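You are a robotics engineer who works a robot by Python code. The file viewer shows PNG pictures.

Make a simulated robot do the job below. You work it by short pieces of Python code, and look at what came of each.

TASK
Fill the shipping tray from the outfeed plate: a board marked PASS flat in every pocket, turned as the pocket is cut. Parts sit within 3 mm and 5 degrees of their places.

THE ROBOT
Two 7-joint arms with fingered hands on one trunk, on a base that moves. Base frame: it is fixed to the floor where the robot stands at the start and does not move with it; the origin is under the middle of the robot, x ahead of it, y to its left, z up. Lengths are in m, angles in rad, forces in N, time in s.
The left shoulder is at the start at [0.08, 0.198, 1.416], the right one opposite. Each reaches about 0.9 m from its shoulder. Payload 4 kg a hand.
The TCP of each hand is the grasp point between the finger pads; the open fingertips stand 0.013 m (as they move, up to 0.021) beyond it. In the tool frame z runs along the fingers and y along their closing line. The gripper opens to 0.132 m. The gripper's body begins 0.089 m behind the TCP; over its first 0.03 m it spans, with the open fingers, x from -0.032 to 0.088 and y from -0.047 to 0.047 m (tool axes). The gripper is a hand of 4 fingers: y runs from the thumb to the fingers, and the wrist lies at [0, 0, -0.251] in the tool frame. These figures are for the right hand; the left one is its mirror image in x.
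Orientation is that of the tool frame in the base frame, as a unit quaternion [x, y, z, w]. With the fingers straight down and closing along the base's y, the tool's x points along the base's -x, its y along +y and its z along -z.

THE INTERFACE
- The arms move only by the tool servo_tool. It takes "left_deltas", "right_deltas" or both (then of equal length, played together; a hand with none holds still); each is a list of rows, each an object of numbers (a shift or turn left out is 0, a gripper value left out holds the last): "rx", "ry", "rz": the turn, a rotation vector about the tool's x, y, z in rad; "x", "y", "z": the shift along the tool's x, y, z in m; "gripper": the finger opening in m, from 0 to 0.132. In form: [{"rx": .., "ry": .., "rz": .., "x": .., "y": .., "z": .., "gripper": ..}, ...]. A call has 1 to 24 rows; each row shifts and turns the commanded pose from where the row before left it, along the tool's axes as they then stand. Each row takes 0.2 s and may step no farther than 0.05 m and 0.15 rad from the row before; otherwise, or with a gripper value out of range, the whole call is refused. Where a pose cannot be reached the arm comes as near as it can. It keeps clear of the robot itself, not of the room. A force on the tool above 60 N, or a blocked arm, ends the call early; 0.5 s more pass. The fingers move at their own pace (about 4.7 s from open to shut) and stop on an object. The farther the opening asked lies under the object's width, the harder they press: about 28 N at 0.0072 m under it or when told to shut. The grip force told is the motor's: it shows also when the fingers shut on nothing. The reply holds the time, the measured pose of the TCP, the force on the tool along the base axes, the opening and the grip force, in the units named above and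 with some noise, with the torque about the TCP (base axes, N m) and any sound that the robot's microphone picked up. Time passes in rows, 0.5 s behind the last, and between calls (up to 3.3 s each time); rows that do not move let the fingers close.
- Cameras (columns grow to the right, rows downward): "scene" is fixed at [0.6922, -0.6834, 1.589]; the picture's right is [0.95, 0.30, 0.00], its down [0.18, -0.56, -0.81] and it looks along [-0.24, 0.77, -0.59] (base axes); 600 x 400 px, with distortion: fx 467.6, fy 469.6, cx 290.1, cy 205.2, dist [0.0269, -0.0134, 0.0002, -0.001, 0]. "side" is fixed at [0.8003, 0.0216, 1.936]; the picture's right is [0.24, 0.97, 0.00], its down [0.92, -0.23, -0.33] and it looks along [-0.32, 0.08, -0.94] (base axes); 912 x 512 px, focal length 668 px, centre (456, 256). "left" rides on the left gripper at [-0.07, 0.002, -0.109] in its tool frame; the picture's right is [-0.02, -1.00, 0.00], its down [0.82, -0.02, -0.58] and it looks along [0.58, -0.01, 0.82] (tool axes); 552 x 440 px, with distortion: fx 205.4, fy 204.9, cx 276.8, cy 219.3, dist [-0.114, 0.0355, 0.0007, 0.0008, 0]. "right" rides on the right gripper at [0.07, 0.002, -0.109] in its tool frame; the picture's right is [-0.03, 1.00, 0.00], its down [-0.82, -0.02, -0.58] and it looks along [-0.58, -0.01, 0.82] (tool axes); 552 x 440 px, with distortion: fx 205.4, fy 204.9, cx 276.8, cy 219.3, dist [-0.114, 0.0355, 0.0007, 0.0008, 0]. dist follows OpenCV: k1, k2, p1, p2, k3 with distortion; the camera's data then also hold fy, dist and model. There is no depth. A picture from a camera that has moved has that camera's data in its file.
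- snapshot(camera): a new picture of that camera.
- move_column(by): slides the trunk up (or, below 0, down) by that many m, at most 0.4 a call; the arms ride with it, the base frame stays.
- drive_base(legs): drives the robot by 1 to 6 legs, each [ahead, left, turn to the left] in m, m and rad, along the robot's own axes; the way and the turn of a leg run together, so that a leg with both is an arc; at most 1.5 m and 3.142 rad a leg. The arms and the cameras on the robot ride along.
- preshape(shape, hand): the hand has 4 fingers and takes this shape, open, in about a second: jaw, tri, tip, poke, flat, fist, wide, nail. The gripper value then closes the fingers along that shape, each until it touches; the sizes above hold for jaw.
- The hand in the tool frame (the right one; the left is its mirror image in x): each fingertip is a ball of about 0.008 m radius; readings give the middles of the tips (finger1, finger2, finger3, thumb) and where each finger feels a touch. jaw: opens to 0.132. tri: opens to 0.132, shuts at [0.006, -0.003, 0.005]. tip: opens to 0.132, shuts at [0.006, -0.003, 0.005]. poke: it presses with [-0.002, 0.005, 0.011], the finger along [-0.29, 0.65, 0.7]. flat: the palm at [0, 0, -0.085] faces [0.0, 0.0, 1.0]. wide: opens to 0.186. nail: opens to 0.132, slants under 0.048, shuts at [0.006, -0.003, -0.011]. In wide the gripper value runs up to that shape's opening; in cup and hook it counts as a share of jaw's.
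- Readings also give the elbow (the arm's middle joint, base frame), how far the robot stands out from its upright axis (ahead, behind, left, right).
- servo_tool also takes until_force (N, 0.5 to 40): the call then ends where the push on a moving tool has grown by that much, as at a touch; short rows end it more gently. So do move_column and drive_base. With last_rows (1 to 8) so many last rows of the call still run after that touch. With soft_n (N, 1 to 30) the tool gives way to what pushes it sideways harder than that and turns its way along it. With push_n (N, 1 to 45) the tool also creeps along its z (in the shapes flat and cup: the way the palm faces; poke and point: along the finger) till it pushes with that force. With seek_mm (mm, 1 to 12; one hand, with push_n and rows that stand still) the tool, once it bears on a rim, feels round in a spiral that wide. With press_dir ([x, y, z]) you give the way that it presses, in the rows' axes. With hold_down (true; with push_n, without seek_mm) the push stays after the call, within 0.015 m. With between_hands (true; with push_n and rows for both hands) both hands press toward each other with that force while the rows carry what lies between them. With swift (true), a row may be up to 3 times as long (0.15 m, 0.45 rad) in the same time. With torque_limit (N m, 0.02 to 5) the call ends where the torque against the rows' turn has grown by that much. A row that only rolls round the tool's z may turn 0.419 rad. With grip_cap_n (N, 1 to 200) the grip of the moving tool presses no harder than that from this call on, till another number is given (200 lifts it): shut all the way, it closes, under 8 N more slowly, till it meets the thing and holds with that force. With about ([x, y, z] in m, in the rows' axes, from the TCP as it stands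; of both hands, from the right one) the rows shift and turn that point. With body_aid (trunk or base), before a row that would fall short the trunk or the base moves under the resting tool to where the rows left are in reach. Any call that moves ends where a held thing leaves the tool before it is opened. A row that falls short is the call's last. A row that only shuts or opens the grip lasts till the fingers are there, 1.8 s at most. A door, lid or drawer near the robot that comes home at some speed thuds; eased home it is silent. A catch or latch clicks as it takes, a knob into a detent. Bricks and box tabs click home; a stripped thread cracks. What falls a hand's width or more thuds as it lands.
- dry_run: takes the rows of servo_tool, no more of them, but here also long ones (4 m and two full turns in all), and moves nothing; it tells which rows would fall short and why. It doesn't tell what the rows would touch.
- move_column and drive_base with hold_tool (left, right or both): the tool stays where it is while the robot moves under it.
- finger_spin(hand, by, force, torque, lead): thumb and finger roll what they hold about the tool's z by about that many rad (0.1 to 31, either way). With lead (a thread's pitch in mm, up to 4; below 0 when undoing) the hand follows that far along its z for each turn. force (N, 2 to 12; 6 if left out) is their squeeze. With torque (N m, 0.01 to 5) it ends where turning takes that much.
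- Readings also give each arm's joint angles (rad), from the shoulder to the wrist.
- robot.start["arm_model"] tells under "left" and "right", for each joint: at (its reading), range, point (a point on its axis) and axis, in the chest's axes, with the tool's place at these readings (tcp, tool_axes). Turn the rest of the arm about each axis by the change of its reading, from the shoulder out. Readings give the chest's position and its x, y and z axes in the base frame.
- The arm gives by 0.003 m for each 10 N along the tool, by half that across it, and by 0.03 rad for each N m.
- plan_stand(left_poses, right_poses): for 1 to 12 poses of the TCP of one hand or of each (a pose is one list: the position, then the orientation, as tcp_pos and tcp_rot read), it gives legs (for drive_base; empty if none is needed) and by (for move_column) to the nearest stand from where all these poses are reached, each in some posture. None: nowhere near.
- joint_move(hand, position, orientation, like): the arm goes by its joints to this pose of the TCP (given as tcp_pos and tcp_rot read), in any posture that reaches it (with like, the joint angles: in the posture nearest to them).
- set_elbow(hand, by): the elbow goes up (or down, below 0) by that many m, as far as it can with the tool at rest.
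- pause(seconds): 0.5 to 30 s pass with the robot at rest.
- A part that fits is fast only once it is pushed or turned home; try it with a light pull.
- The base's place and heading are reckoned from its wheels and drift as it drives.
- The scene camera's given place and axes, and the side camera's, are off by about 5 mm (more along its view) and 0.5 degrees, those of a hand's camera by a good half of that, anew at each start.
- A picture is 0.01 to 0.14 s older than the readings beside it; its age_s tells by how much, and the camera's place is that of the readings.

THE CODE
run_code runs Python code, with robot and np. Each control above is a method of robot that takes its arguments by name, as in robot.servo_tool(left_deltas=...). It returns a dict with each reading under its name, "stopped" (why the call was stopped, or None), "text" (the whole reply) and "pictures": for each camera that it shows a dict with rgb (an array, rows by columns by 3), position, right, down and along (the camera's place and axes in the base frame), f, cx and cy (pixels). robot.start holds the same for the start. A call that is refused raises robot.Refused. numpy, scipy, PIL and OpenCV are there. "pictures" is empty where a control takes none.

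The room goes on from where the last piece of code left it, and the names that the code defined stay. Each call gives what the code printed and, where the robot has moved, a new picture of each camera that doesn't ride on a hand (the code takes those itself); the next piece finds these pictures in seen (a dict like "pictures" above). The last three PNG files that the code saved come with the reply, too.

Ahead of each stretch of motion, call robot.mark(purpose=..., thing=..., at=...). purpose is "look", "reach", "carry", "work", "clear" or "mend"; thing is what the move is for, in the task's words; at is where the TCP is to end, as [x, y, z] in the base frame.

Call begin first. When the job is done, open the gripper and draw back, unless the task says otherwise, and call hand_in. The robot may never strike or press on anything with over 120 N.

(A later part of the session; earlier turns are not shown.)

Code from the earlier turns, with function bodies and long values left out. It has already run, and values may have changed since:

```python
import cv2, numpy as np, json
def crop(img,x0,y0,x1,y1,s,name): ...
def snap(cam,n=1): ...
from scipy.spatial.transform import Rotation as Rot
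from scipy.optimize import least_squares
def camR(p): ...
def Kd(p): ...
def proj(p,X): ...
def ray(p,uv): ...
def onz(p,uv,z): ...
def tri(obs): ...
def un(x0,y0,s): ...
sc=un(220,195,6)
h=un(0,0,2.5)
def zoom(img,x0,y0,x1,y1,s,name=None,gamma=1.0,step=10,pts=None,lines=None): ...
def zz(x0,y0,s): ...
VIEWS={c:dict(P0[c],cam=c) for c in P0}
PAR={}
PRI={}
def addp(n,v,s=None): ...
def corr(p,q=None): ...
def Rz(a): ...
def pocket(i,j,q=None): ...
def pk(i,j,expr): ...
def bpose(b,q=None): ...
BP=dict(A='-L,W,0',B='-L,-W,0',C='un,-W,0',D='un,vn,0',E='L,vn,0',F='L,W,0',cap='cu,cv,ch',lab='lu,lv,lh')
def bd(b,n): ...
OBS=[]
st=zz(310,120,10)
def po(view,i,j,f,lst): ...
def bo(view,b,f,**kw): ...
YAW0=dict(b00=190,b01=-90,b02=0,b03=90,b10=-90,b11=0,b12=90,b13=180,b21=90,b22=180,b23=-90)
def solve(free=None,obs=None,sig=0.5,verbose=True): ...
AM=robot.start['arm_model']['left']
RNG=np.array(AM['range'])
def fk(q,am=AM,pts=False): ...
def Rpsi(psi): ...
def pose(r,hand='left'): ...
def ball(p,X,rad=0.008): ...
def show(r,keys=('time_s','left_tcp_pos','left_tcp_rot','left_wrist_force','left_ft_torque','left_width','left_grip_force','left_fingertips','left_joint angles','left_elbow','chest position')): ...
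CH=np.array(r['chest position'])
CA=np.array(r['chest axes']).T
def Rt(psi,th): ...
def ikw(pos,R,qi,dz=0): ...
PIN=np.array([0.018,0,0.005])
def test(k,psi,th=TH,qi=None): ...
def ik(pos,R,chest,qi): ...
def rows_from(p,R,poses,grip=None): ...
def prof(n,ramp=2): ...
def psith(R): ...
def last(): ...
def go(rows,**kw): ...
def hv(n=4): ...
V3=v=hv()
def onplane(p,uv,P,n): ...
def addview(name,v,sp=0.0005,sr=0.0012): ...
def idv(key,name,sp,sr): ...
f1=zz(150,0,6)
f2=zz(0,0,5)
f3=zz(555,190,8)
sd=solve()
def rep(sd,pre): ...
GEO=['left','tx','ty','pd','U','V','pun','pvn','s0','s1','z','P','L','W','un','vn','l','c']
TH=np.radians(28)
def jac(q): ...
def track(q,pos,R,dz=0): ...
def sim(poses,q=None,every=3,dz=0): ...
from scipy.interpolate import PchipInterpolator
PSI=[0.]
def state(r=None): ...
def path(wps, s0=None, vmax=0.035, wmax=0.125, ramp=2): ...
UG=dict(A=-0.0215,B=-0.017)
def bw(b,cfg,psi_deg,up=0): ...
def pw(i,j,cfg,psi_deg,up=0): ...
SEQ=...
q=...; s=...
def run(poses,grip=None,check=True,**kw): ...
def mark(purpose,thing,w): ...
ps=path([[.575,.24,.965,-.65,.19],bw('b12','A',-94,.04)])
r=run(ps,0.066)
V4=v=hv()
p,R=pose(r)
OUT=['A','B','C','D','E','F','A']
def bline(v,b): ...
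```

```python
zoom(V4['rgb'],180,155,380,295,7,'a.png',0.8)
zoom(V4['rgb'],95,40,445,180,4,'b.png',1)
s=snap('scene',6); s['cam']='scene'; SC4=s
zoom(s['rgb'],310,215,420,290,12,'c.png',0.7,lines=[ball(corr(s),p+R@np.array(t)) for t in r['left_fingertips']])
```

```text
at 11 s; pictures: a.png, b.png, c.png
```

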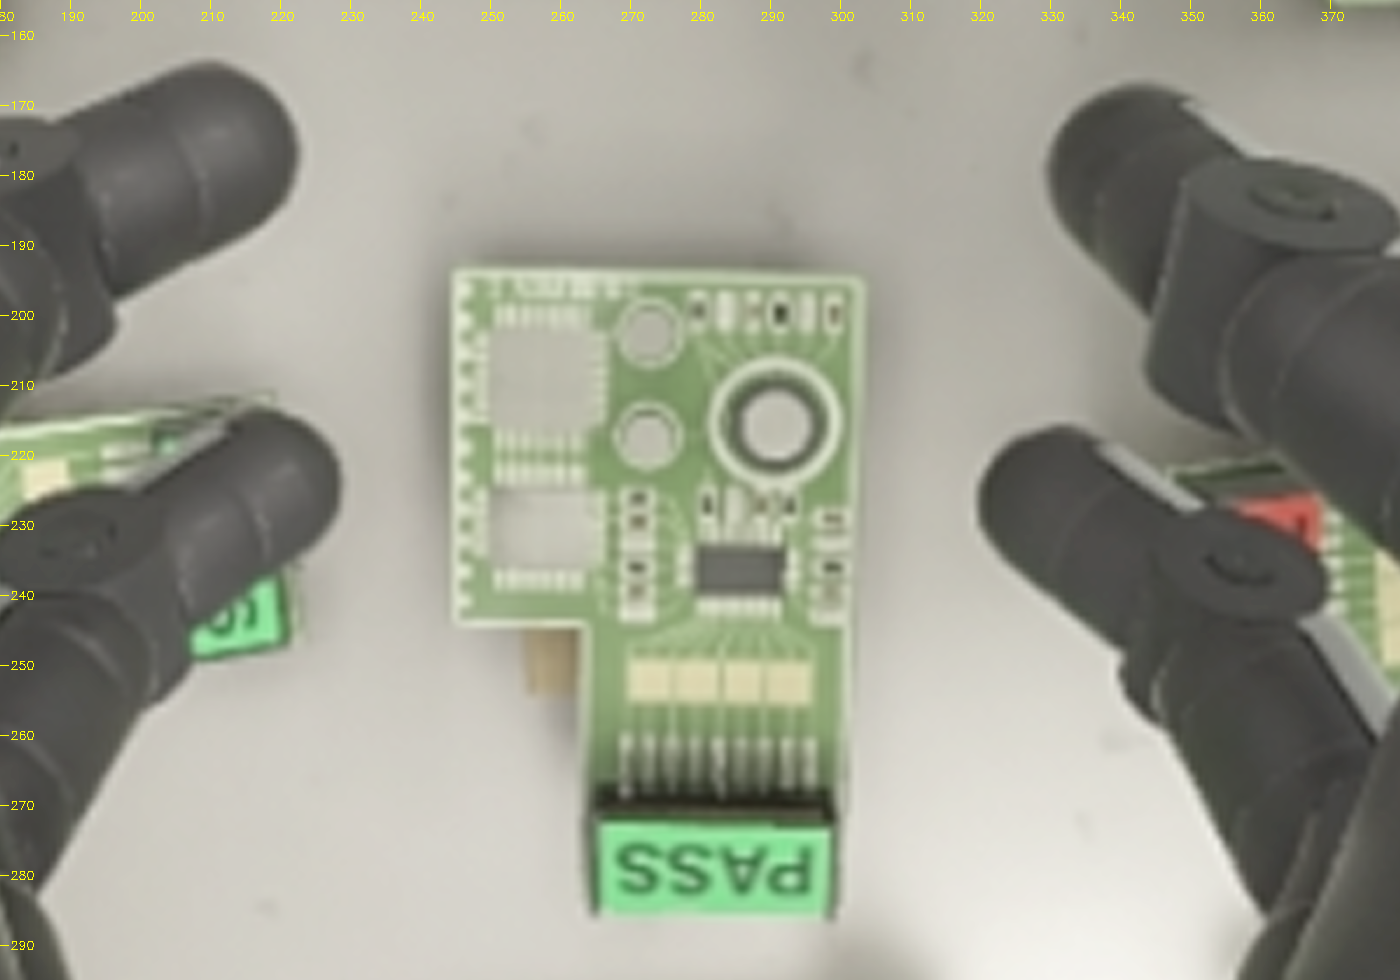

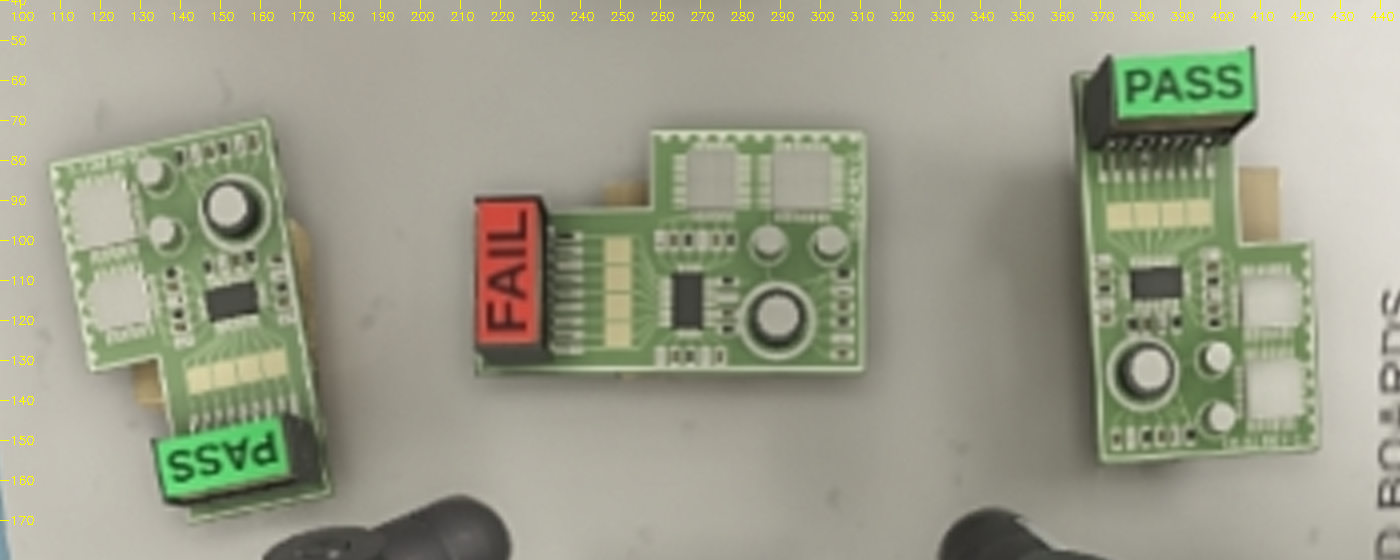

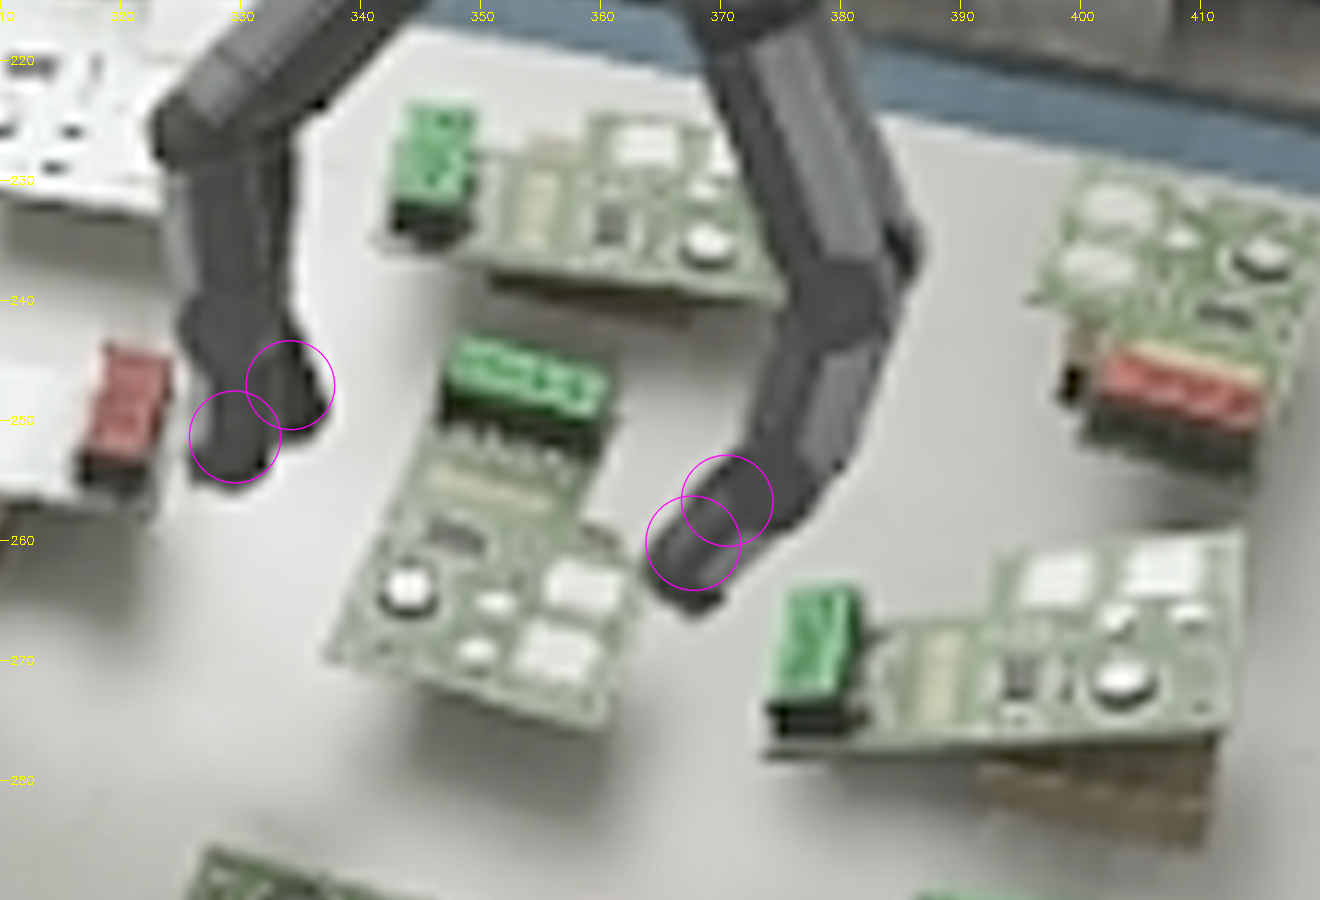

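```python
addview('V4',V4)
g1=zz(180,155,7); g2=zz(95,40,4)
bo('V4','b12',g1,A=(866,277),B=(451,268),C=(453,627),D=(582,628),cap=(775,425),lab=(714,868))
bo('V4','b21',g2,A=(269,117),B=(49,162),C=(90,372),D=(159,358),E=(188,522),F=(333,494),cap=(228,207),lab=(222,458))
bo('V4','b11',g2,A=(865,372),B=(866,130),C=(650,130),D=(650,207),F=(474,376),cap=(777,317),lab=(506,271))
bo('V4','b01',g2,A=(1098,464),B=(1322,449),C=(1313,240),D=(1238,242),F=(1071,72),cap=(1149,369),lab=(1184,84))
MT=np.array([-0.070,0.002,-0.1085]); MR=np.array([[-0.025,0.816,0.5775],[-0.9997,-0.021,-0.014],[0.0007,-0.5777,0.8163]]); u_,s_,vt_=np.linalg.svd(MR); MR=u_@vt_
HC=dict(V4); HC.pop('id'); HC.update(position=MT,right=MR[:,0],down=MR[:,1],along=MR[:,2]); VIEWS['hand']=HC
for X,uv in [((-.018,.0408,.005),(210.1,176.4)),((.018,.0408,.005),(218.1,224)),((-.018,-.0408,.005),(342.3,179.6)),((.018,-.0408,.005),(330.4,226.4)),
  ((-.018,.074,.005),(157.3,177.3)),((.018,.074,.005),(172.5,223.8)),((-.018,-.074,.005),(393.5,182.8)),((.018,-.074,.005),(376.5,228.8))]:
    OBS.append(('hand',(lambda q,X=X:np.array(X)),np.array(uv),str(X)))
sd=solve(); rep(sd,GEO+['b12','b22'])
def cpose(v):
    R=camR(v)@MR.T; return v['position']-R@MT,R
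for v in [V3,V4]:
    p,R=pose(v['r']); pc,Rc=cpose(v); print('cam-derived minus reading',(pc-p)*1000,Rot.from_matrix(Rc@R.T).as_rotvec())
```

```text
side rms 0.29 []
scene rms 0.35 [('b00 C', array([-0.4, -1.4]))]
right rms 0.33 []
left rms 0.58 [('p00 -PU,-PV,zp', array([-1.8, -0.4])), ('p02 pun,pvn,zw', array([1.7, 0.2])), ('p02 -PU,-PV,zp', array([-2. , -0.5])), ('p10 -PU,-PV,zp', array([ 1.3, -0. ])), ('p11 U,-V,zw', array([-2.1,  0.4])), ('b02 A', array([-1.2,  0.6]))]
V3 rms 0.51 [('p00 -PU,-PV,zp', array([-1.4, -0.2])), ('p10 -PU,-PV,zp', array([ 1. , -1.4])), ('p11 pun,pvn,zp', array([-0. ,  1.5])), ('p02 -PU,-PV,zp', array([-1.7,  0.7])), ('p02 s0,V,zw', array([ 1.3, -0.2])), ('b03 A', array([-2.5, -1. ]))]
V4 rms 0.25 []
hand rms 0.71 [('(0.018, -0.0408, 0.005)', array([1.7, 0.3]))]
left_t0 0.0021±0.0003; left_r0 -0.0019±0.0016; left_t1 0.0016±0.0003; left_r1 -0.0059±0.0015; left_t2 -0.0013±0.0003; left_r2 -0.0006±0.0015; tx 0.6022±0.0007; ty 0.5116±0.0010; tyaw 0.0057±0.0016; pdx 0.1338±0.0004; pdy 0.0920±0.0003; U 0.0499±0.0002; V 0.0340±0.0001; Ui 0.0432±0.0002; Vi 0.0279±0.0001; pun 0.0056±0.0001; pvn -0.0110±0.0002; s0 -0.0331±0.0002; s1 -0.0053±0.0001; zw 0.8870±0.0008; zp 0.8780±0.0009; zf 0.8728±0.0009; PU 0.0386±0.0002; PV 0.0210±0.0002; zs 0.8582±0.0009; L 0.0417±0.0002; W 0.0259±0.0001; un 0.0042±0.0002; vn -0.0090±0.0002; cu -0.0229±0.0002; cv 0.0151±0.0002; ch 0.0028±0.0003; lu 0.0321±0.0002; lv 0.0084±0.0002; lh 0.0112±0.0003; zb 0.8734±0.0007; s1x 0.4339±0.0010; s1y -0.2005±0.0012; b12x 0.6067±0.0005; b12y 0.0841±0.0005; b12a 1.5110±0.0050; b22x 0.6961±0.0006; b22y 0.0844±0.0007; b22a 3.1845±0.0109; b22z 0.0008±0.0007; b22p 0.3611±0.0155; b22r -0.0004±0.0230; V0_t0 -0.0035±0.0006; V0_r0 0.0012±0.0022; V0_t1 0.0010±0.0006; V0_r1 -0.0003±0.0013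; V0_t2 0.0012±0.0005; V0_r2 -0.0042±0.0013; V3_t0 -0.0000±0.0005; V3_r0 -0.0001±0.0011; V3_t1 -0.0002±0.0004; V3_r1 -0.0004±0.0010; V3_t2 -0.0001±0.0004; V3_r2 0.0005±0.0010; V4_t0 0.0003±0.0004; V4_r0 0.0001±0.0011; V4_t1 -0.0003±0.0005; V4_r1 -0.0003±0.0011; V4_t2 -0.0000±0.0004; V4_r2 0.0005±0.0011
cam-derived minus reading [-0.0113 -0.1664 -0.2605] [-0.0007 -0.0019 -0.0003]
cam-derived minus reading [ 0.7346  0.8518 -0.9533] [ 0.0001 -0.0003  0.0016]
at 11 s; pictures: none, as the robot has not moved
```

```python
def now():
    return cpose(robot.snapshot(camera='left')['pictures']['left'])
def state():
    p,R=now(); ps,th=psith(R); ps+=2*np.pi*np.round((PSI[0]-ps)/(2*np.pi))
    return np.r_[p+R@PIN,ps,th],Rot.from_matrix(Rt(ps,th).T@R).as_rotvec()
def run(poses,grip=None,check=True,**kw):
    p,R=now(); rows=rows_from(p,R,poses,grip)
    for a in range(0,len(rows),24):
        part=rows[a:a+24]
        if check:
            d=robot.dry_run(left_deltas=part)
            if not d['text'].startswith('every row'): raise RuntimeError(d['text'])
        r=go(part,**kw)
        for pp,RR in poses[a:a+24]:
            ps=psith(RR)[0]; PSI[0]=ps+2*np.pi*np.round((PSI[0]-ps)/(2*np.pi))
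        if r['stopped']: break
    p,R=now(); print('miss mm',((p+R@PIN-poses[-1][0]-poses[-1][1]@PIN)*1000).round(1),'rot',Rot.from_matrix(R@poses[-1][1].T).as_rotvec().round(3)); show(r)
    return r
print(state(),bw('b12','A',-94))
ps=path([bw('b12','A',-94,.018),bw('b12','A',-94,.0002)],vmax=.01)
r=run(ps,0.059)
V5=v=hv()
zoom(v['rgb'],180,155,380,335,6,'a.png',0.8,lines=[bline(v,'b12')])
s=snap('scene',6); zoom(s['rgb'],310,225,420,300,10,'b.png',0.7)
print(r['text'])
```

```text
(array([ 0.6043,  0.065 ,  0.9102, -1.6348,  0.4869]), array([-0.0057,  0.    ,  0.003 ])) [ 0.6054  0.0626  0.8734 -1.6306  0.4887]
miss mm [-0.5 -3.8  1.2] rot [ 0.001  0.004 -0.003]
stopped None | time_s: 12.4 | tcp_pos: [0.6036, 0.0455, 0.8867] | tcp_rot: [0.708, 0.664, -0.178, 0.165] | wrist_force: [0.9, 0.2, 0.1] | ft_torque: [0.0, 0.03, 0.0] | width: 0.0591 | grip_force: 0.1 | fingertips: [[-0.018, 0.0376, 0.0045], [0.0182, 0.0372, 0.0052], [0.0184, -0.0375, 0.0063], [-0.0179, -0.0374, 0.0048]] | joint angles: [-0.087, -0.185, 0.421, 1.513, 1.126, -1.976, 0.944] | elbow: [0.3169, 0.2586, 1.0908] | chest position: [0.1567, 0.0938, 1.4113]
time_s: 12.4
left_tcp_pos: [0.6036, 0.0455, 0.8867]
left_tcp_rot: [0.708, 0.664, -0.178, 0.165]
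left_wrist_force: [0.9, 0.2, 0.1]
left_ft_torque: [0.0, 0.03, 0.0]
left_width: 0.0591
left_grip_force: 0.1
left_shape: tip
left_fingertips: [[-0.018, 0.0376, 0.0045], [0.0182, 0.0372, 0.0052], [0.0184, -0.0375, 0.0063], [-0.0179, -0.0374, 0.0048]]
left_joint angles: [-0.087, -0.185, 0.421, 1.513, 1.126, -1.976, 0.944]
left_elbow: [0.3169, 0.2586, 1.0908]
right_tcp_pos: [0.487, -0.3813, 1.0645]
right_tcp_rot: [0.109, 0.994, -0.001, -0.001]
right_wrist_force: [0.0, 0.7, 0.9]
right_ft_torque: [0.03, -0.03, 0.0]
right_width: 0.1316
right_grip_force: 0.0
right_shape: jaw
right_fingertips: [[0.0183, 0.074, 0.0044], [-0.018, 0.0735, 0.0056], [-0.0185, -0.0745, 0.0047], [0.018, -0.0737, 0.0045]]
right_joint angles: [0.51, -0.358, 1.466, 0.934, 1.915, 2.787, -0.168]
right_elbow: [0.2697, -0.1879, 1.2091]
left joints allow a turn about the tool's z of: [3.84, -2.094]
trunk travel left (down, up): [-0.825, 0.015]
robot x, y, heading: [0.1586, 0.096, -0.224]
stands out: [0.516, 0.275, 0.275, 0.474]
chest position: [0.1567, 0.0938, 1.4113]
chest axes: [[0.976, -0.2178, -0.0016], [0.2178, 0.976, 0.0006], [0.0015, -0.0009, 1.0]]
stops so far: 1
at 12 s; pictures: scene, side, a.png, b.png
```

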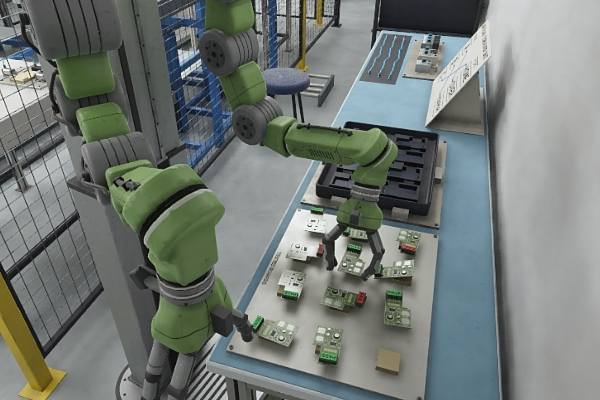

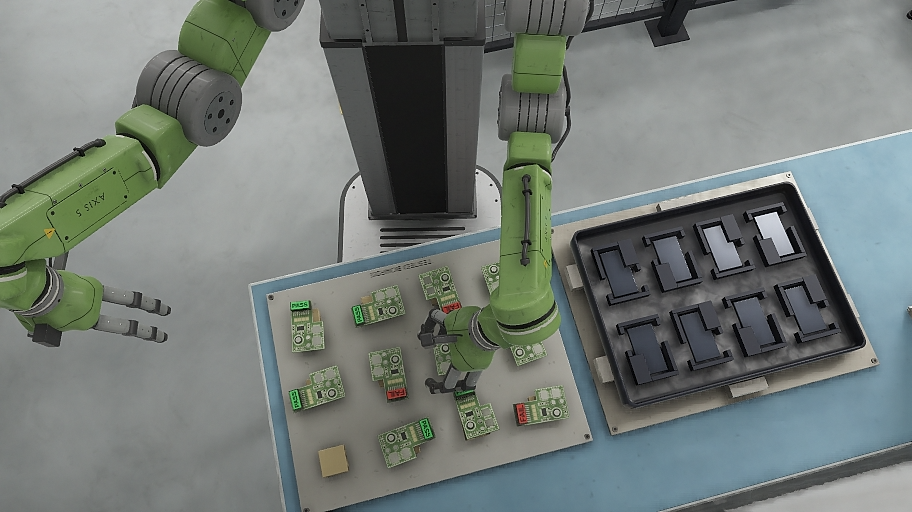

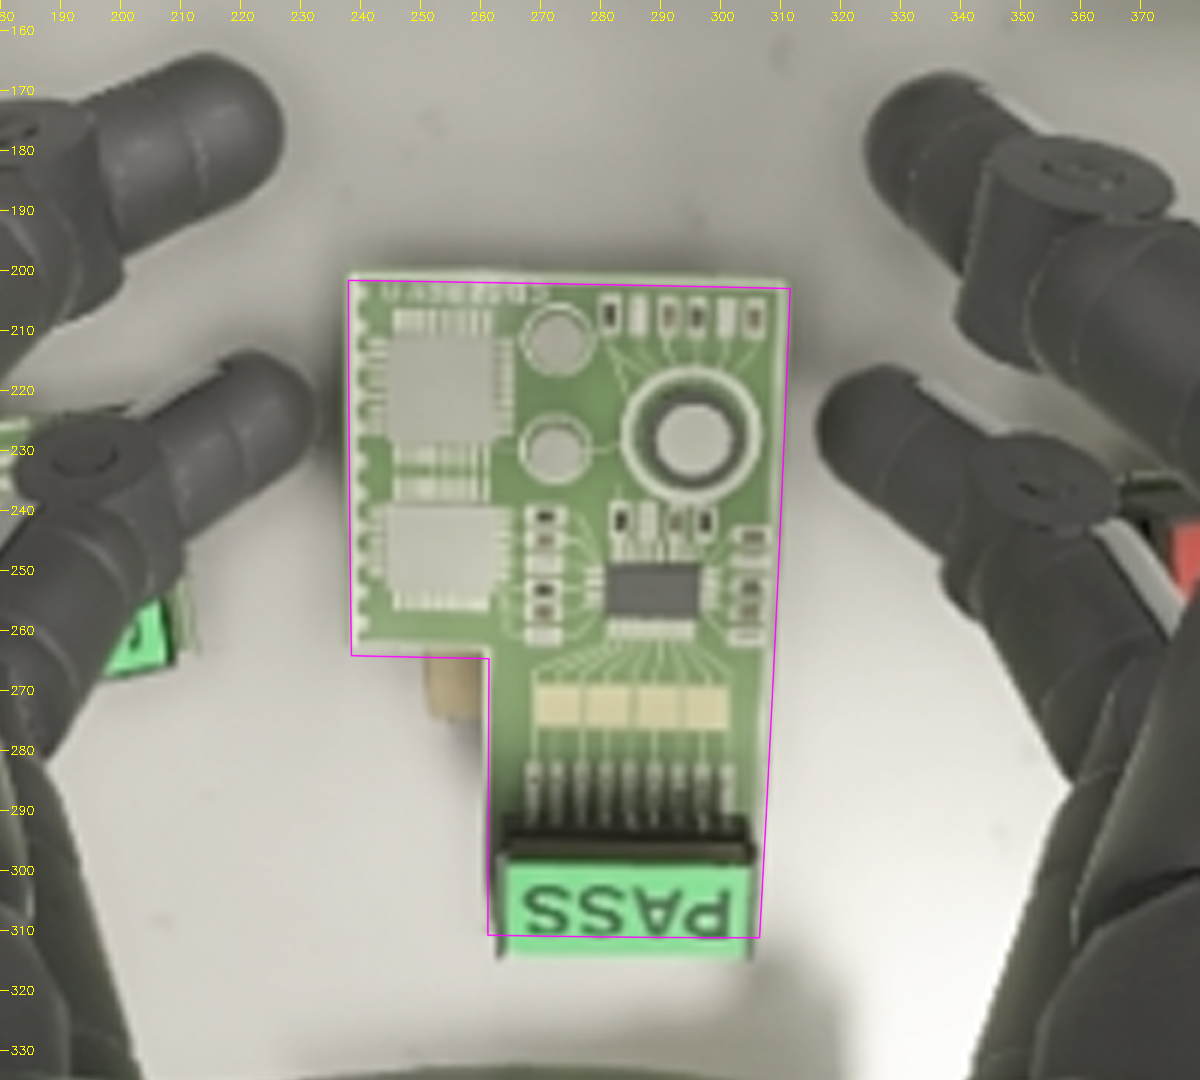

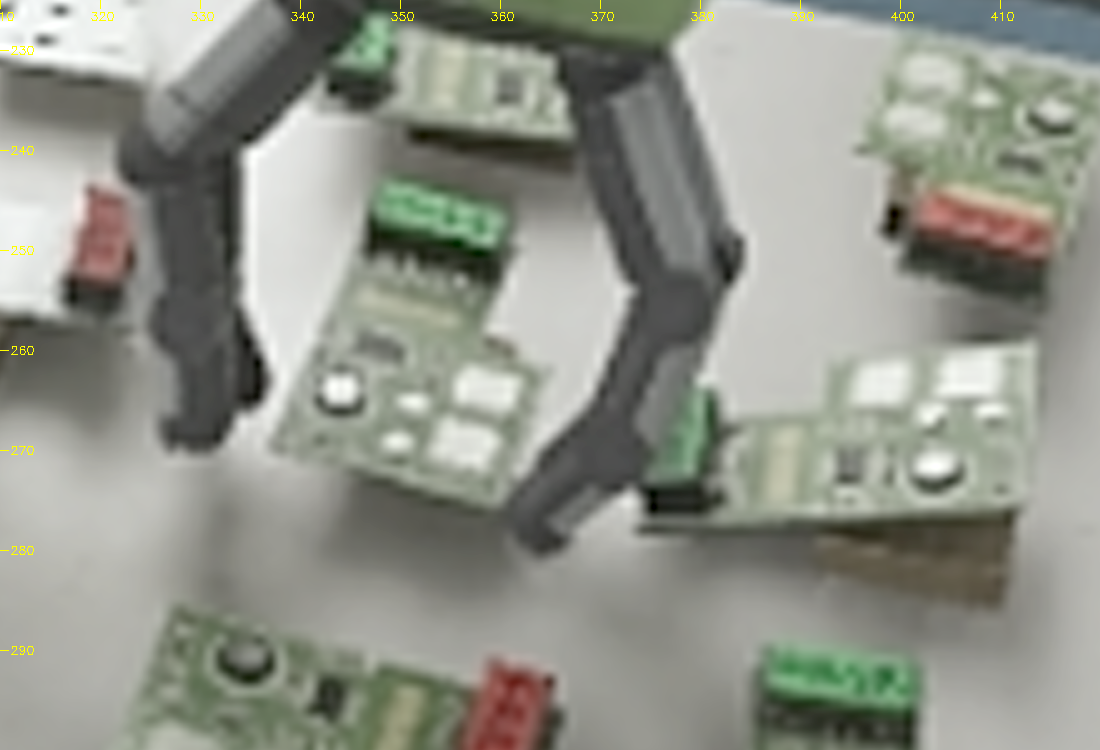

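```python
addview('V5',V5,0.001,0.003)
g3=zz(180,155,6)
bo('V5','b12',g3,A=(791,279),B=(347,269),C=(350,649),D=(489,650),cap=(694,438),lab=(627,911))
for n in ['V3','V4']:
    for i in range(3): PRI[f'{n}_t{i}']=(0,.001); PRI[f'{n}_r{i}']=(0,.003)
sd=solve(verbose=False); rep(sd,GEO+['b12'])
from scipy.ndimage import map_coordinates, gaussian_filter
L_,W_=PAR['L'],PAR['W']
uu,vv=np.meshgrid(np.arange(-L_+.0005,L_,.0006),np.arange(-W_+.0005,W_-.0003,.0006)); uu=uu.ravel();vv=vv.ravel()
flat=((uu<PAR['un']-.0005)|(vv>PAR['vn']+.0005))&(uu<.017)
rc=np.hypot(uu-PAR['cu'],vv-PAR['cv']); flat&=(rc>.0072)|(rc<.0052)
lab=(abs(uu-PAR['lu'])<.005)&(abs(vv-PAR['lv'])<.013)
zz_=np.where(lab,PAR['lh'],np.where(rc<.006,PAR['ch'],0))
TP=np.c_[uu,vv,zz_][flat|lab]; TL=lab[flat|lab]
def samp(img,uv): return np.stack([map_coordinates(img[...,k],[uv[:,1],uv[:,0]],order=1,mode='nearest') for k in range(3)],1)
def blur(img,s): return gaussian_filter(img.astype(float),(s,s,0))
c,Rb=bpose('b12'); uvT=proj(corr(V5),c+TP@Rb.T)
TT={s:samp(blur(V5['rgb'],s),uvT) for s in (2.5,1.2,0.6)}
def fitboard(v,c0,R0,sp=.005,sr=(.03,.2,.05)):
    # pose of a board in the TOOL frame, from a first guess
    cam=corr(HC); x=np.zeros(6)
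    for s in (2.5,1.2,0.6):
        im=blur(v['rgb'],s); t=TT[s]
        def res(x,ncc=False):
            R=R0@Rot.from_rotvec(x[3:]).as_matrix(); a=samp(im,proj(cam,c0+x[:3]+TP@R.T))
            a=(a-a.mean(0))/a.std(0); b=(t-t.mean(0))/t.std(0)
            if ncc: return (a*b).mean()
            k=1 if s<1 else 4
            return np.r_[(a-b).ravel()*.25,x[:3]/sp,k*x[3:]/np.array(sr)]
        x=least_squares(res,x,x_scale=[.001]*3+[.02]*3,diff_step=None,loss='soft_l1',f_scale=.25,max_nfev=25).x
    return c0+x[:3],R0@Rot.from_rotvec(x[3:]).as_matrix(),res(x,True)
def outline():
    pts=[np.array(eval(BP[n],{},PAR),float) for n in OUT]
    return np.concatenate([np.linspace(a,b,6) for a,b in zip(pts[:-1],pts[1:])])
def seeboard(v,b=None,g=None,**kw):
    p,R=cpose(v)
    if g is None:
        c,Rb=bpose(b); g=(R.T@(c-p),R.T@Rb)
    c,Rb,n=fitboard(v,*g,**kw)
    print('ncc %.2f pinch in board mm'%n,(Rb.T@(PIN-c)*1000).round(1),'world',(p+R@c).round(4),'ypr',Rot.from_matrix(R@Rb).as_euler('ZYX',degrees=True).round(1),'tool y in board',(Rb.T@[0,1,0]).round(3))
    return c,Rb
for v in (V4,V5): g=seeboard(v,'b12')
for b in ['b21','b01']: seeboard(V4,b); print(bpose(b)[0],np.degrees(PAR[b+'a']))
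```

```text
left_t0 0.0021±0.0004; left_r0 -0.0017±0.0020; left_t1 0.0016±0.0003; left_r1 -0.0055±0.0020; left_t2 -0.0013±0.0003; left_r2 -0.0008±0.0017; tx 0.6028±0.0009; ty 0.5113±0.0014; tyaw 0.0040±0.0020; pdx 0.1339±0.0005; pdy 0.0921±0.0003; U 0.0500±0.0002; V 0.0340±0.0001; Ui 0.0433±0.0002; Vi 0.0280±0.0002; pun 0.0056±0.0001; pvn -0.0110±0.0002; s0 -0.0331±0.0002; s1 -0.0053±0.0001; zw 0.8868±0.0010; zp 0.8779±0.0010; zf 0.8727±0.0011; PU 0.0386±0.0002; PV 0.0210±0.0002; zs 0.8580±0.0011; L 0.0418±0.0002; W 0.0260±0.0001; un 0.0042±0.0001; vn -0.0090±0.0002; cu -0.0230±0.0002; cv 0.0151±0.0002; ch 0.0028±0.0003; lu 0.0321±0.0002; lv 0.0084±0.0002; lh 0.0112±0.0003; zb 0.8733±0.0009; s1x 0.4332±0.0011; s1y -0.2012±0.0014; b12x 0.6066±0.0006; b12y 0.0834±0.0007; b12a 1.5093±0.0041; V0_t0 -0.0031±0.0010; V0_r0 0.0011±0.0023; V0_t1 0.0007±0.0008; V0_r1 -0.0013±0.0019; V0_t2 0.0010±0.0007; V0_r2 -0.0025±0.0018; V3_t0 0.0003±0.0008; V3_r0 -0.0006±0.0021; V3_t1 -0.0005±0.0007; V3_r1 -0.0013±0.0018; V3_t2 -0.0004±0.0006; V3_r2 0.0023±0.0017; V4_t0 0.0006±0.0007; V4_r0 0.0002±0.0025; V4_t1 -0.0010±0.0007; V4_r1 -0.0017±0.0022; V4_t2 -0.0001±0.0006; V4_r2 0.0024±0.0021; V5_t0 0.0001±0.0007; V5_r0 -0.0002±0.0028; V5_t1 0.0003±0.0007; V5_r1 0.0001±0.0028; V5_t2 0.0004±0.0007; V5_r2 0.0000±0.0027
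ncc 0.93 pinch in board mm [-19.3   1.3  38.9] world [0.6067 0.0847 0.8716] ypr [86.5 -0.9  0.2] tool y in board [-0.002 -1.     0.01 ]
ncc 1.00 pinch in board mm [-24.3   0.3   1.1] world [0.6068 0.083  0.8736] ypr [86.5  0.  -0. ] tool y in board [-0.001 -1.    -0.004]
ncc 0.81 pinch in board mm [104.1 103.9  37.9] world [ 0.719  -0.027   0.8724] ypr [96.4  0.4  0.3] tool y in board [-0.175 -0.984  0.01 ]
[ 0.7177 -0.0279  0.8733] 96.14824879725661
ncc 0.86 pinch in board mm [-90.8 113.8  38.3] world [ 0.4946 -0.031   0.8724] ypr [-87.3   0.2  -0.4] tool y in board [0.111 0.994 0.013]
[ 0.4947 -0.0314  0.8733] -87.46567479823733
at 12 s; pictures: none, as the robot has not moved
```

```python
c,Rb=g
d=c+Rb@[-0.0212,0,0.0003]-PIN
rows=[dict(x=float(d[0]),y=float(d[1]),z=float(d[2])),dict(),dict(gripper=0.045)]
r=go(rows); print(r['text'][:900])
V6=v=hv(); g=seeboard(v,'b12')
def draw(v,g=None,name='a.png',box=(150,110,400,340),s=4.5,extra=[]):
    return zoom(v['rgb'],*box,s,name,0.75,step=20,lines=([proj(corr(HC),g[0]+outline()@g[1].T)] if g is not None else [])+extra)
draw(v,g)
```

```text
time_s: 14.0
left_tcp_pos: [0.6035, 0.0484, 0.8863]
left_tcp_rot: [0.707, 0.665, -0.178, 0.164]
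left_wrist_force: [1.2, -0.1, 0.0]
left_mean force: [-0.07, -0.01, 0.67]
left_ft_torque: [0.0, -0.01, -0.04]
left_width: 0.0408
left_grip_force: 0.0
left_shape: tip
left_fingertips: [[-0.0178, 0.0238, 0.005], [0.0178, 0.0279, 0.0052], [0.0184, -0.0281, 0.0055], [-0.0181, -0.0271, 0.0053]]
left_joint angles: [-0.079, -0.188, 0.421, 1.513, 1.127, -1.981, 0.942]
left_elbow: [0.3134, 0.2553, 1.0906]
right_tcp_pos: [0.4866, -0.3815, 1.0645]
right_tcp_rot: [0.109, 0.994, -0.001, -0.001]
right_wrist_force: [-0.6, 0.9, 0.0]
right_mean force: [-0.03, 0.13, -0.1]
right_ft_torque: [-0.02, 0.02, 0.0]
right_width: 0.1316
right_grip_force: 0.1
right_shape: jaw
right_fingertips: [[0.0183, 0.074, 0.0044], [-0.018, 0.0735, 0.0056], [-0.0185, -0.0745, 0.0047], [0.018, -0.0737, 0.0045]]
right_joint angles: [0.51
ncc 0.35 pinch in board mm [-8.4 15.3 17.4] world [0.6087 0.0861 0.8664] ypr [102.4 -53.8  21.3] tool y in board [-0.17  -0.814  0.555]
at 14 s; pictures: scene, side, a.png
```

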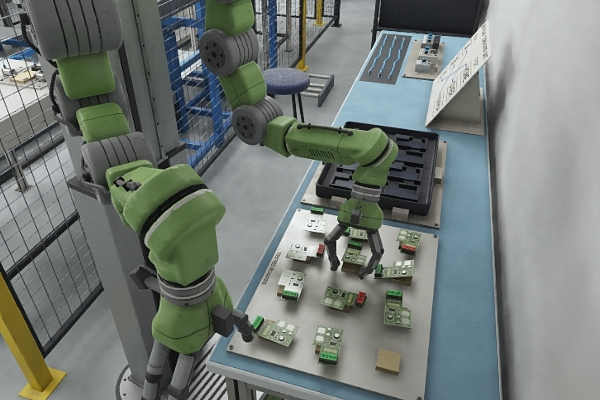

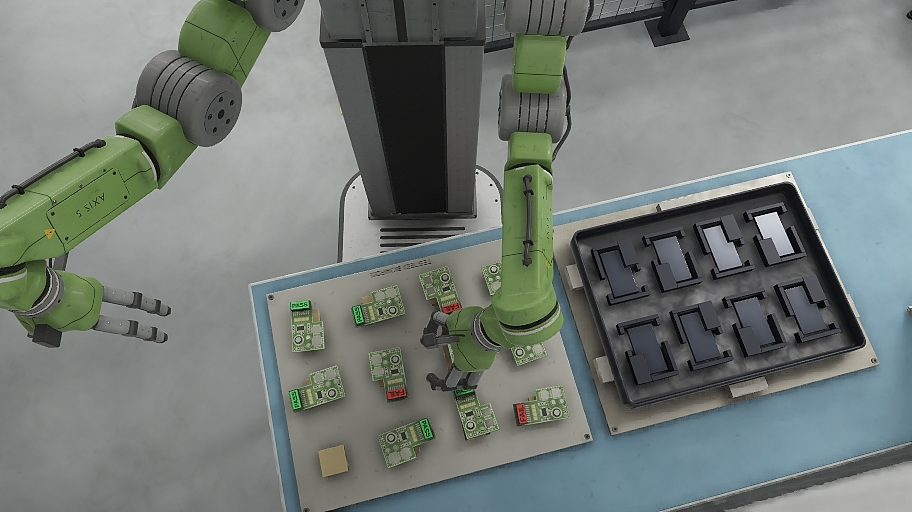

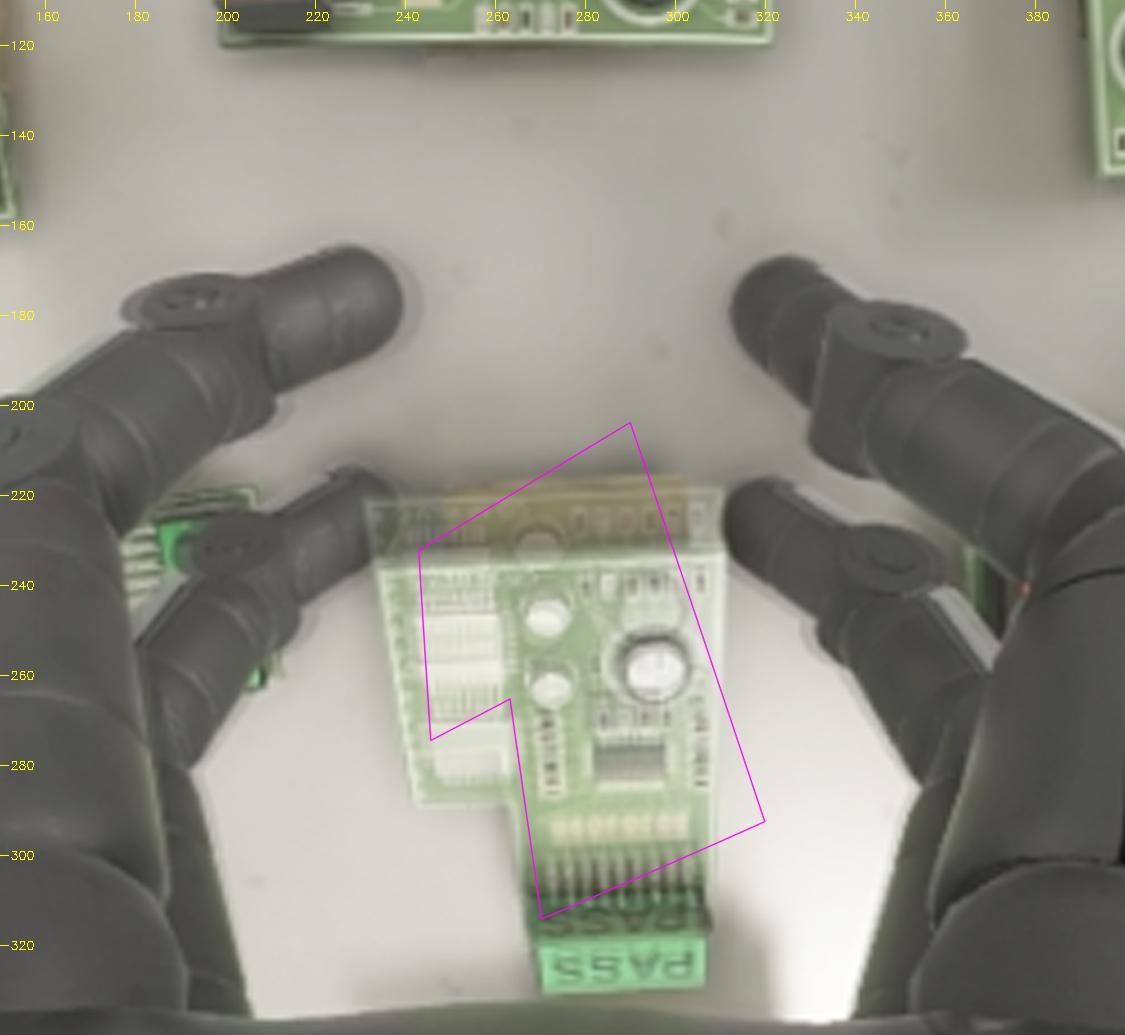

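```python
print(r['text'][900:])
V7=v=hv(); draw(v,None,box=(170,140,380,340),s=5.5)
s=snap('scene',6); s['cam']='scene'; SC7=s; zoom(s['rgb'],310,225,420,300,10,'b.png',0.7)
s=snap('side',6); s['cam']='side'; zoom(s['rgb'],400,290,520,410,8,'c.png',0.7)
```

```text
, -0.358, 1.464, 0.934, 1.915, 2.787, -0.166]
right_elbow: [0.2701, -0.1851, 1.2107]
left joints allow a turn about the tool's z of: [3.84, -2.094]
trunk travel left (down, up): [-0.825, 0.015]
robot x, y, heading: [0.1586, 0.096, -0.224]
stands out: [0.511, 0.275, 0.275, 0.474]
chest position: [0.1566, 0.093, 1.4104]
chest axes: [[0.976, -0.2179, -0.0012], [0.2179, 0.976, 0.0007], [0.001, -0.001, 1.0]]
stops so far: 1
at 14 s; pictures: a.png, b.png, c.png
```

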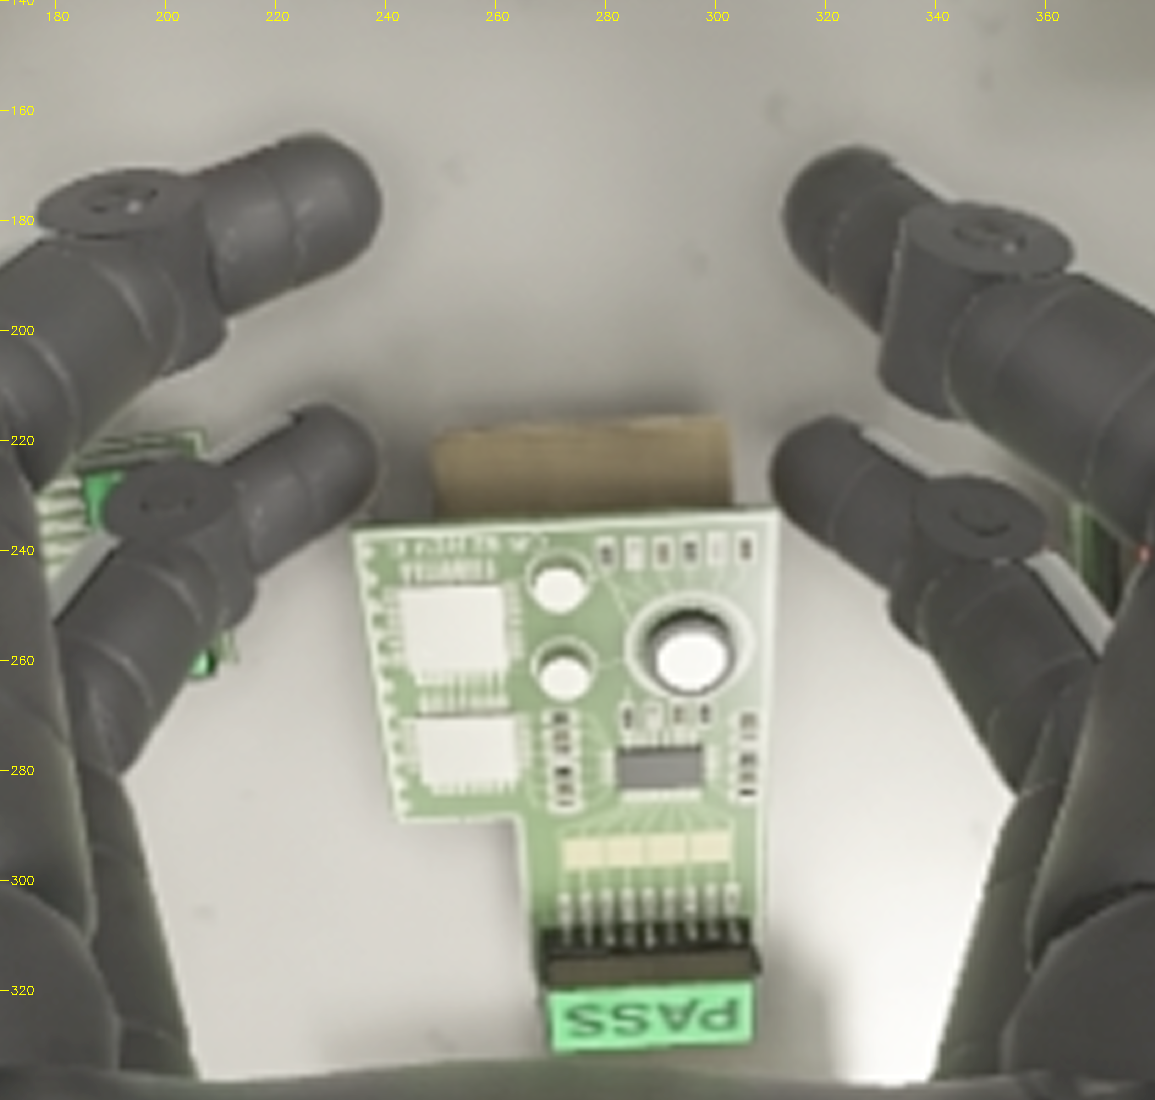

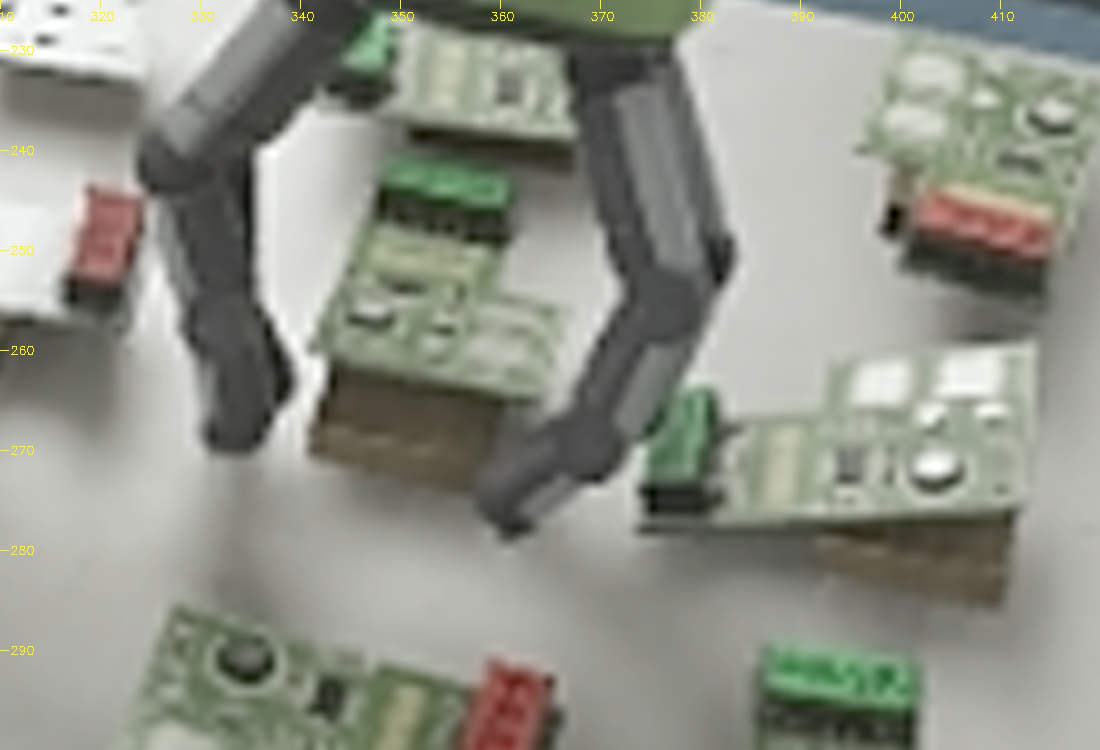

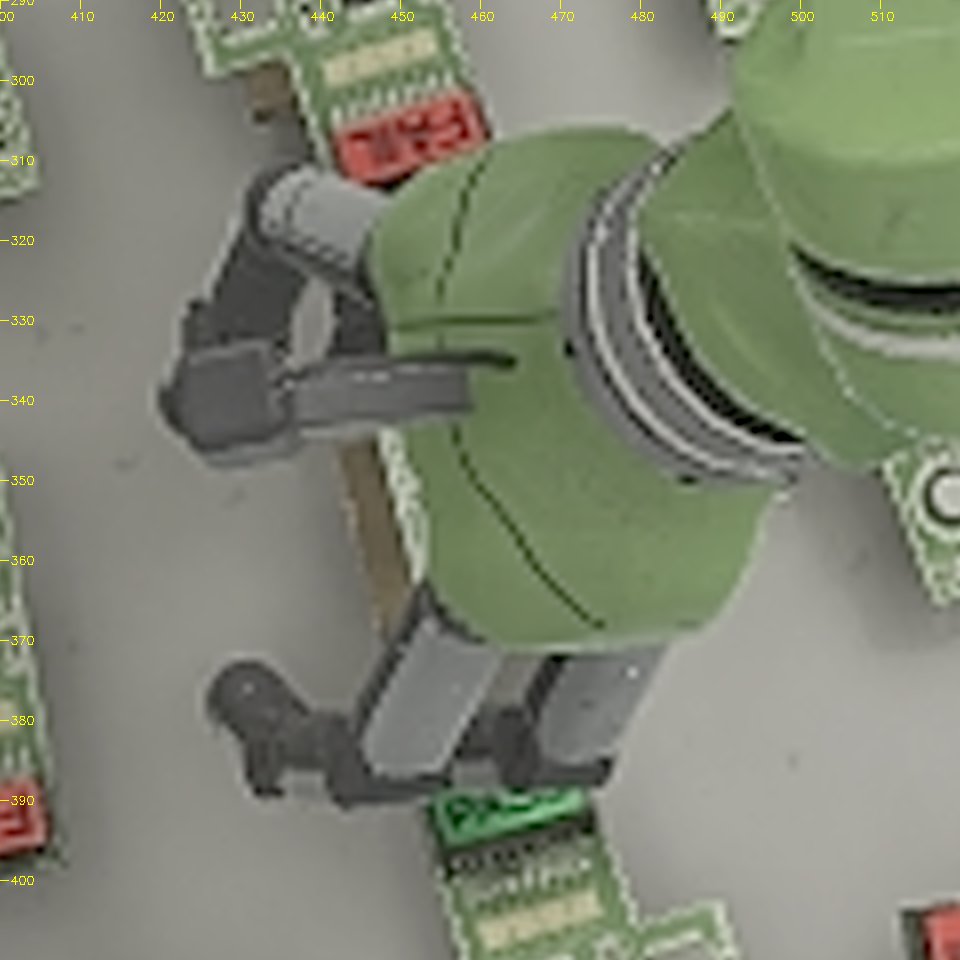

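```python
def pnp(v,pts,f):
    X=np.array([eval(BP[n],{},PAR) for n in pts],float); uv=np.array([f(*pts[n]) for n in pts]); cam=corr(HC)
    K,d=Kd(cam); ok,rv,tv=cv2.solvePnP(X,uv,K,d,flags=cv2.SOLVEPNP_SQPNP); Rc=camR(cam)
    return cam['position']+Rc@tv.ravel(),Rc@cv2.Rodrigues(rv)[0]
g0=pnp(V7,dict(A=(781,510),B=(351,531),C=(396,822),D=(516,818),cap=(690,657),lab=(651,1014)),zz(170,140,5.5))
g=seeboard(V7,g=g0); draw(V7,g,box=(170,140,380,340),s=4)
p,R=cpose(V7)
# scene camera tied to the flat board as seen in V5
c5,R5=bpose('b12')
for n,uv in dict(A=(705,455),B=(846,490),cap=(745,415)).items(): print(n,proj(corr(VIEWS['scene']),bd('b12',n)(PAR))-sc(*uv))
tips=[(-.018,.0305,.005),(.018,.0335,.005),(.018,-.0335,.005),(-.018,-.0305,.005)]
zoom(SC7['rgb'],322,250,378,286,22,'b.png',0.7,lines=[ball(corr(SC7),p+R@np.array(t),.0076) for t in tips])
f=zz(170,140,5.5); f_=zz(310,225,10)
for hv_,sv in [(f(313,203),f_(508,505)),(f(851,216),f_(235,420)),(f(830,473),f_(259,378))]:
    X,e=tri([(corr(V7),hv_),(corr(SC7),sv)]); print(X,R.T@(X-p),e)
```

```text
ncc 0.72 pinch in board mm [-44.1   1.7 -10. ] world [0.6073 0.1076 0.87  ] ypr [90.5 16.   0.3] tool y in board [-0.07  -0.997 -0.022]
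A [[-0.3134 -0.8127]]
B [[-0.508  -0.3705]]
cap [[0.3261 0.5453]]
[0.6334 0.028  0.8871] [-0.0176  0.0296  0.0073] [array([ 1.3, -0.4]), array([ 0.4, -0. ])]
[0.5732 0.0325 0.8891] [-0.018  -0.0308  0.0056] [array([1.3, 0. ]), array([0.3, 0.2])]
[0.5722 0.0644 0.8721] [ 0.018  -0.0337  0.0056] [array([1.3, 0. ]), array([0.4, 0.2])]
at 14 s; pictures: a.png, b.png
```

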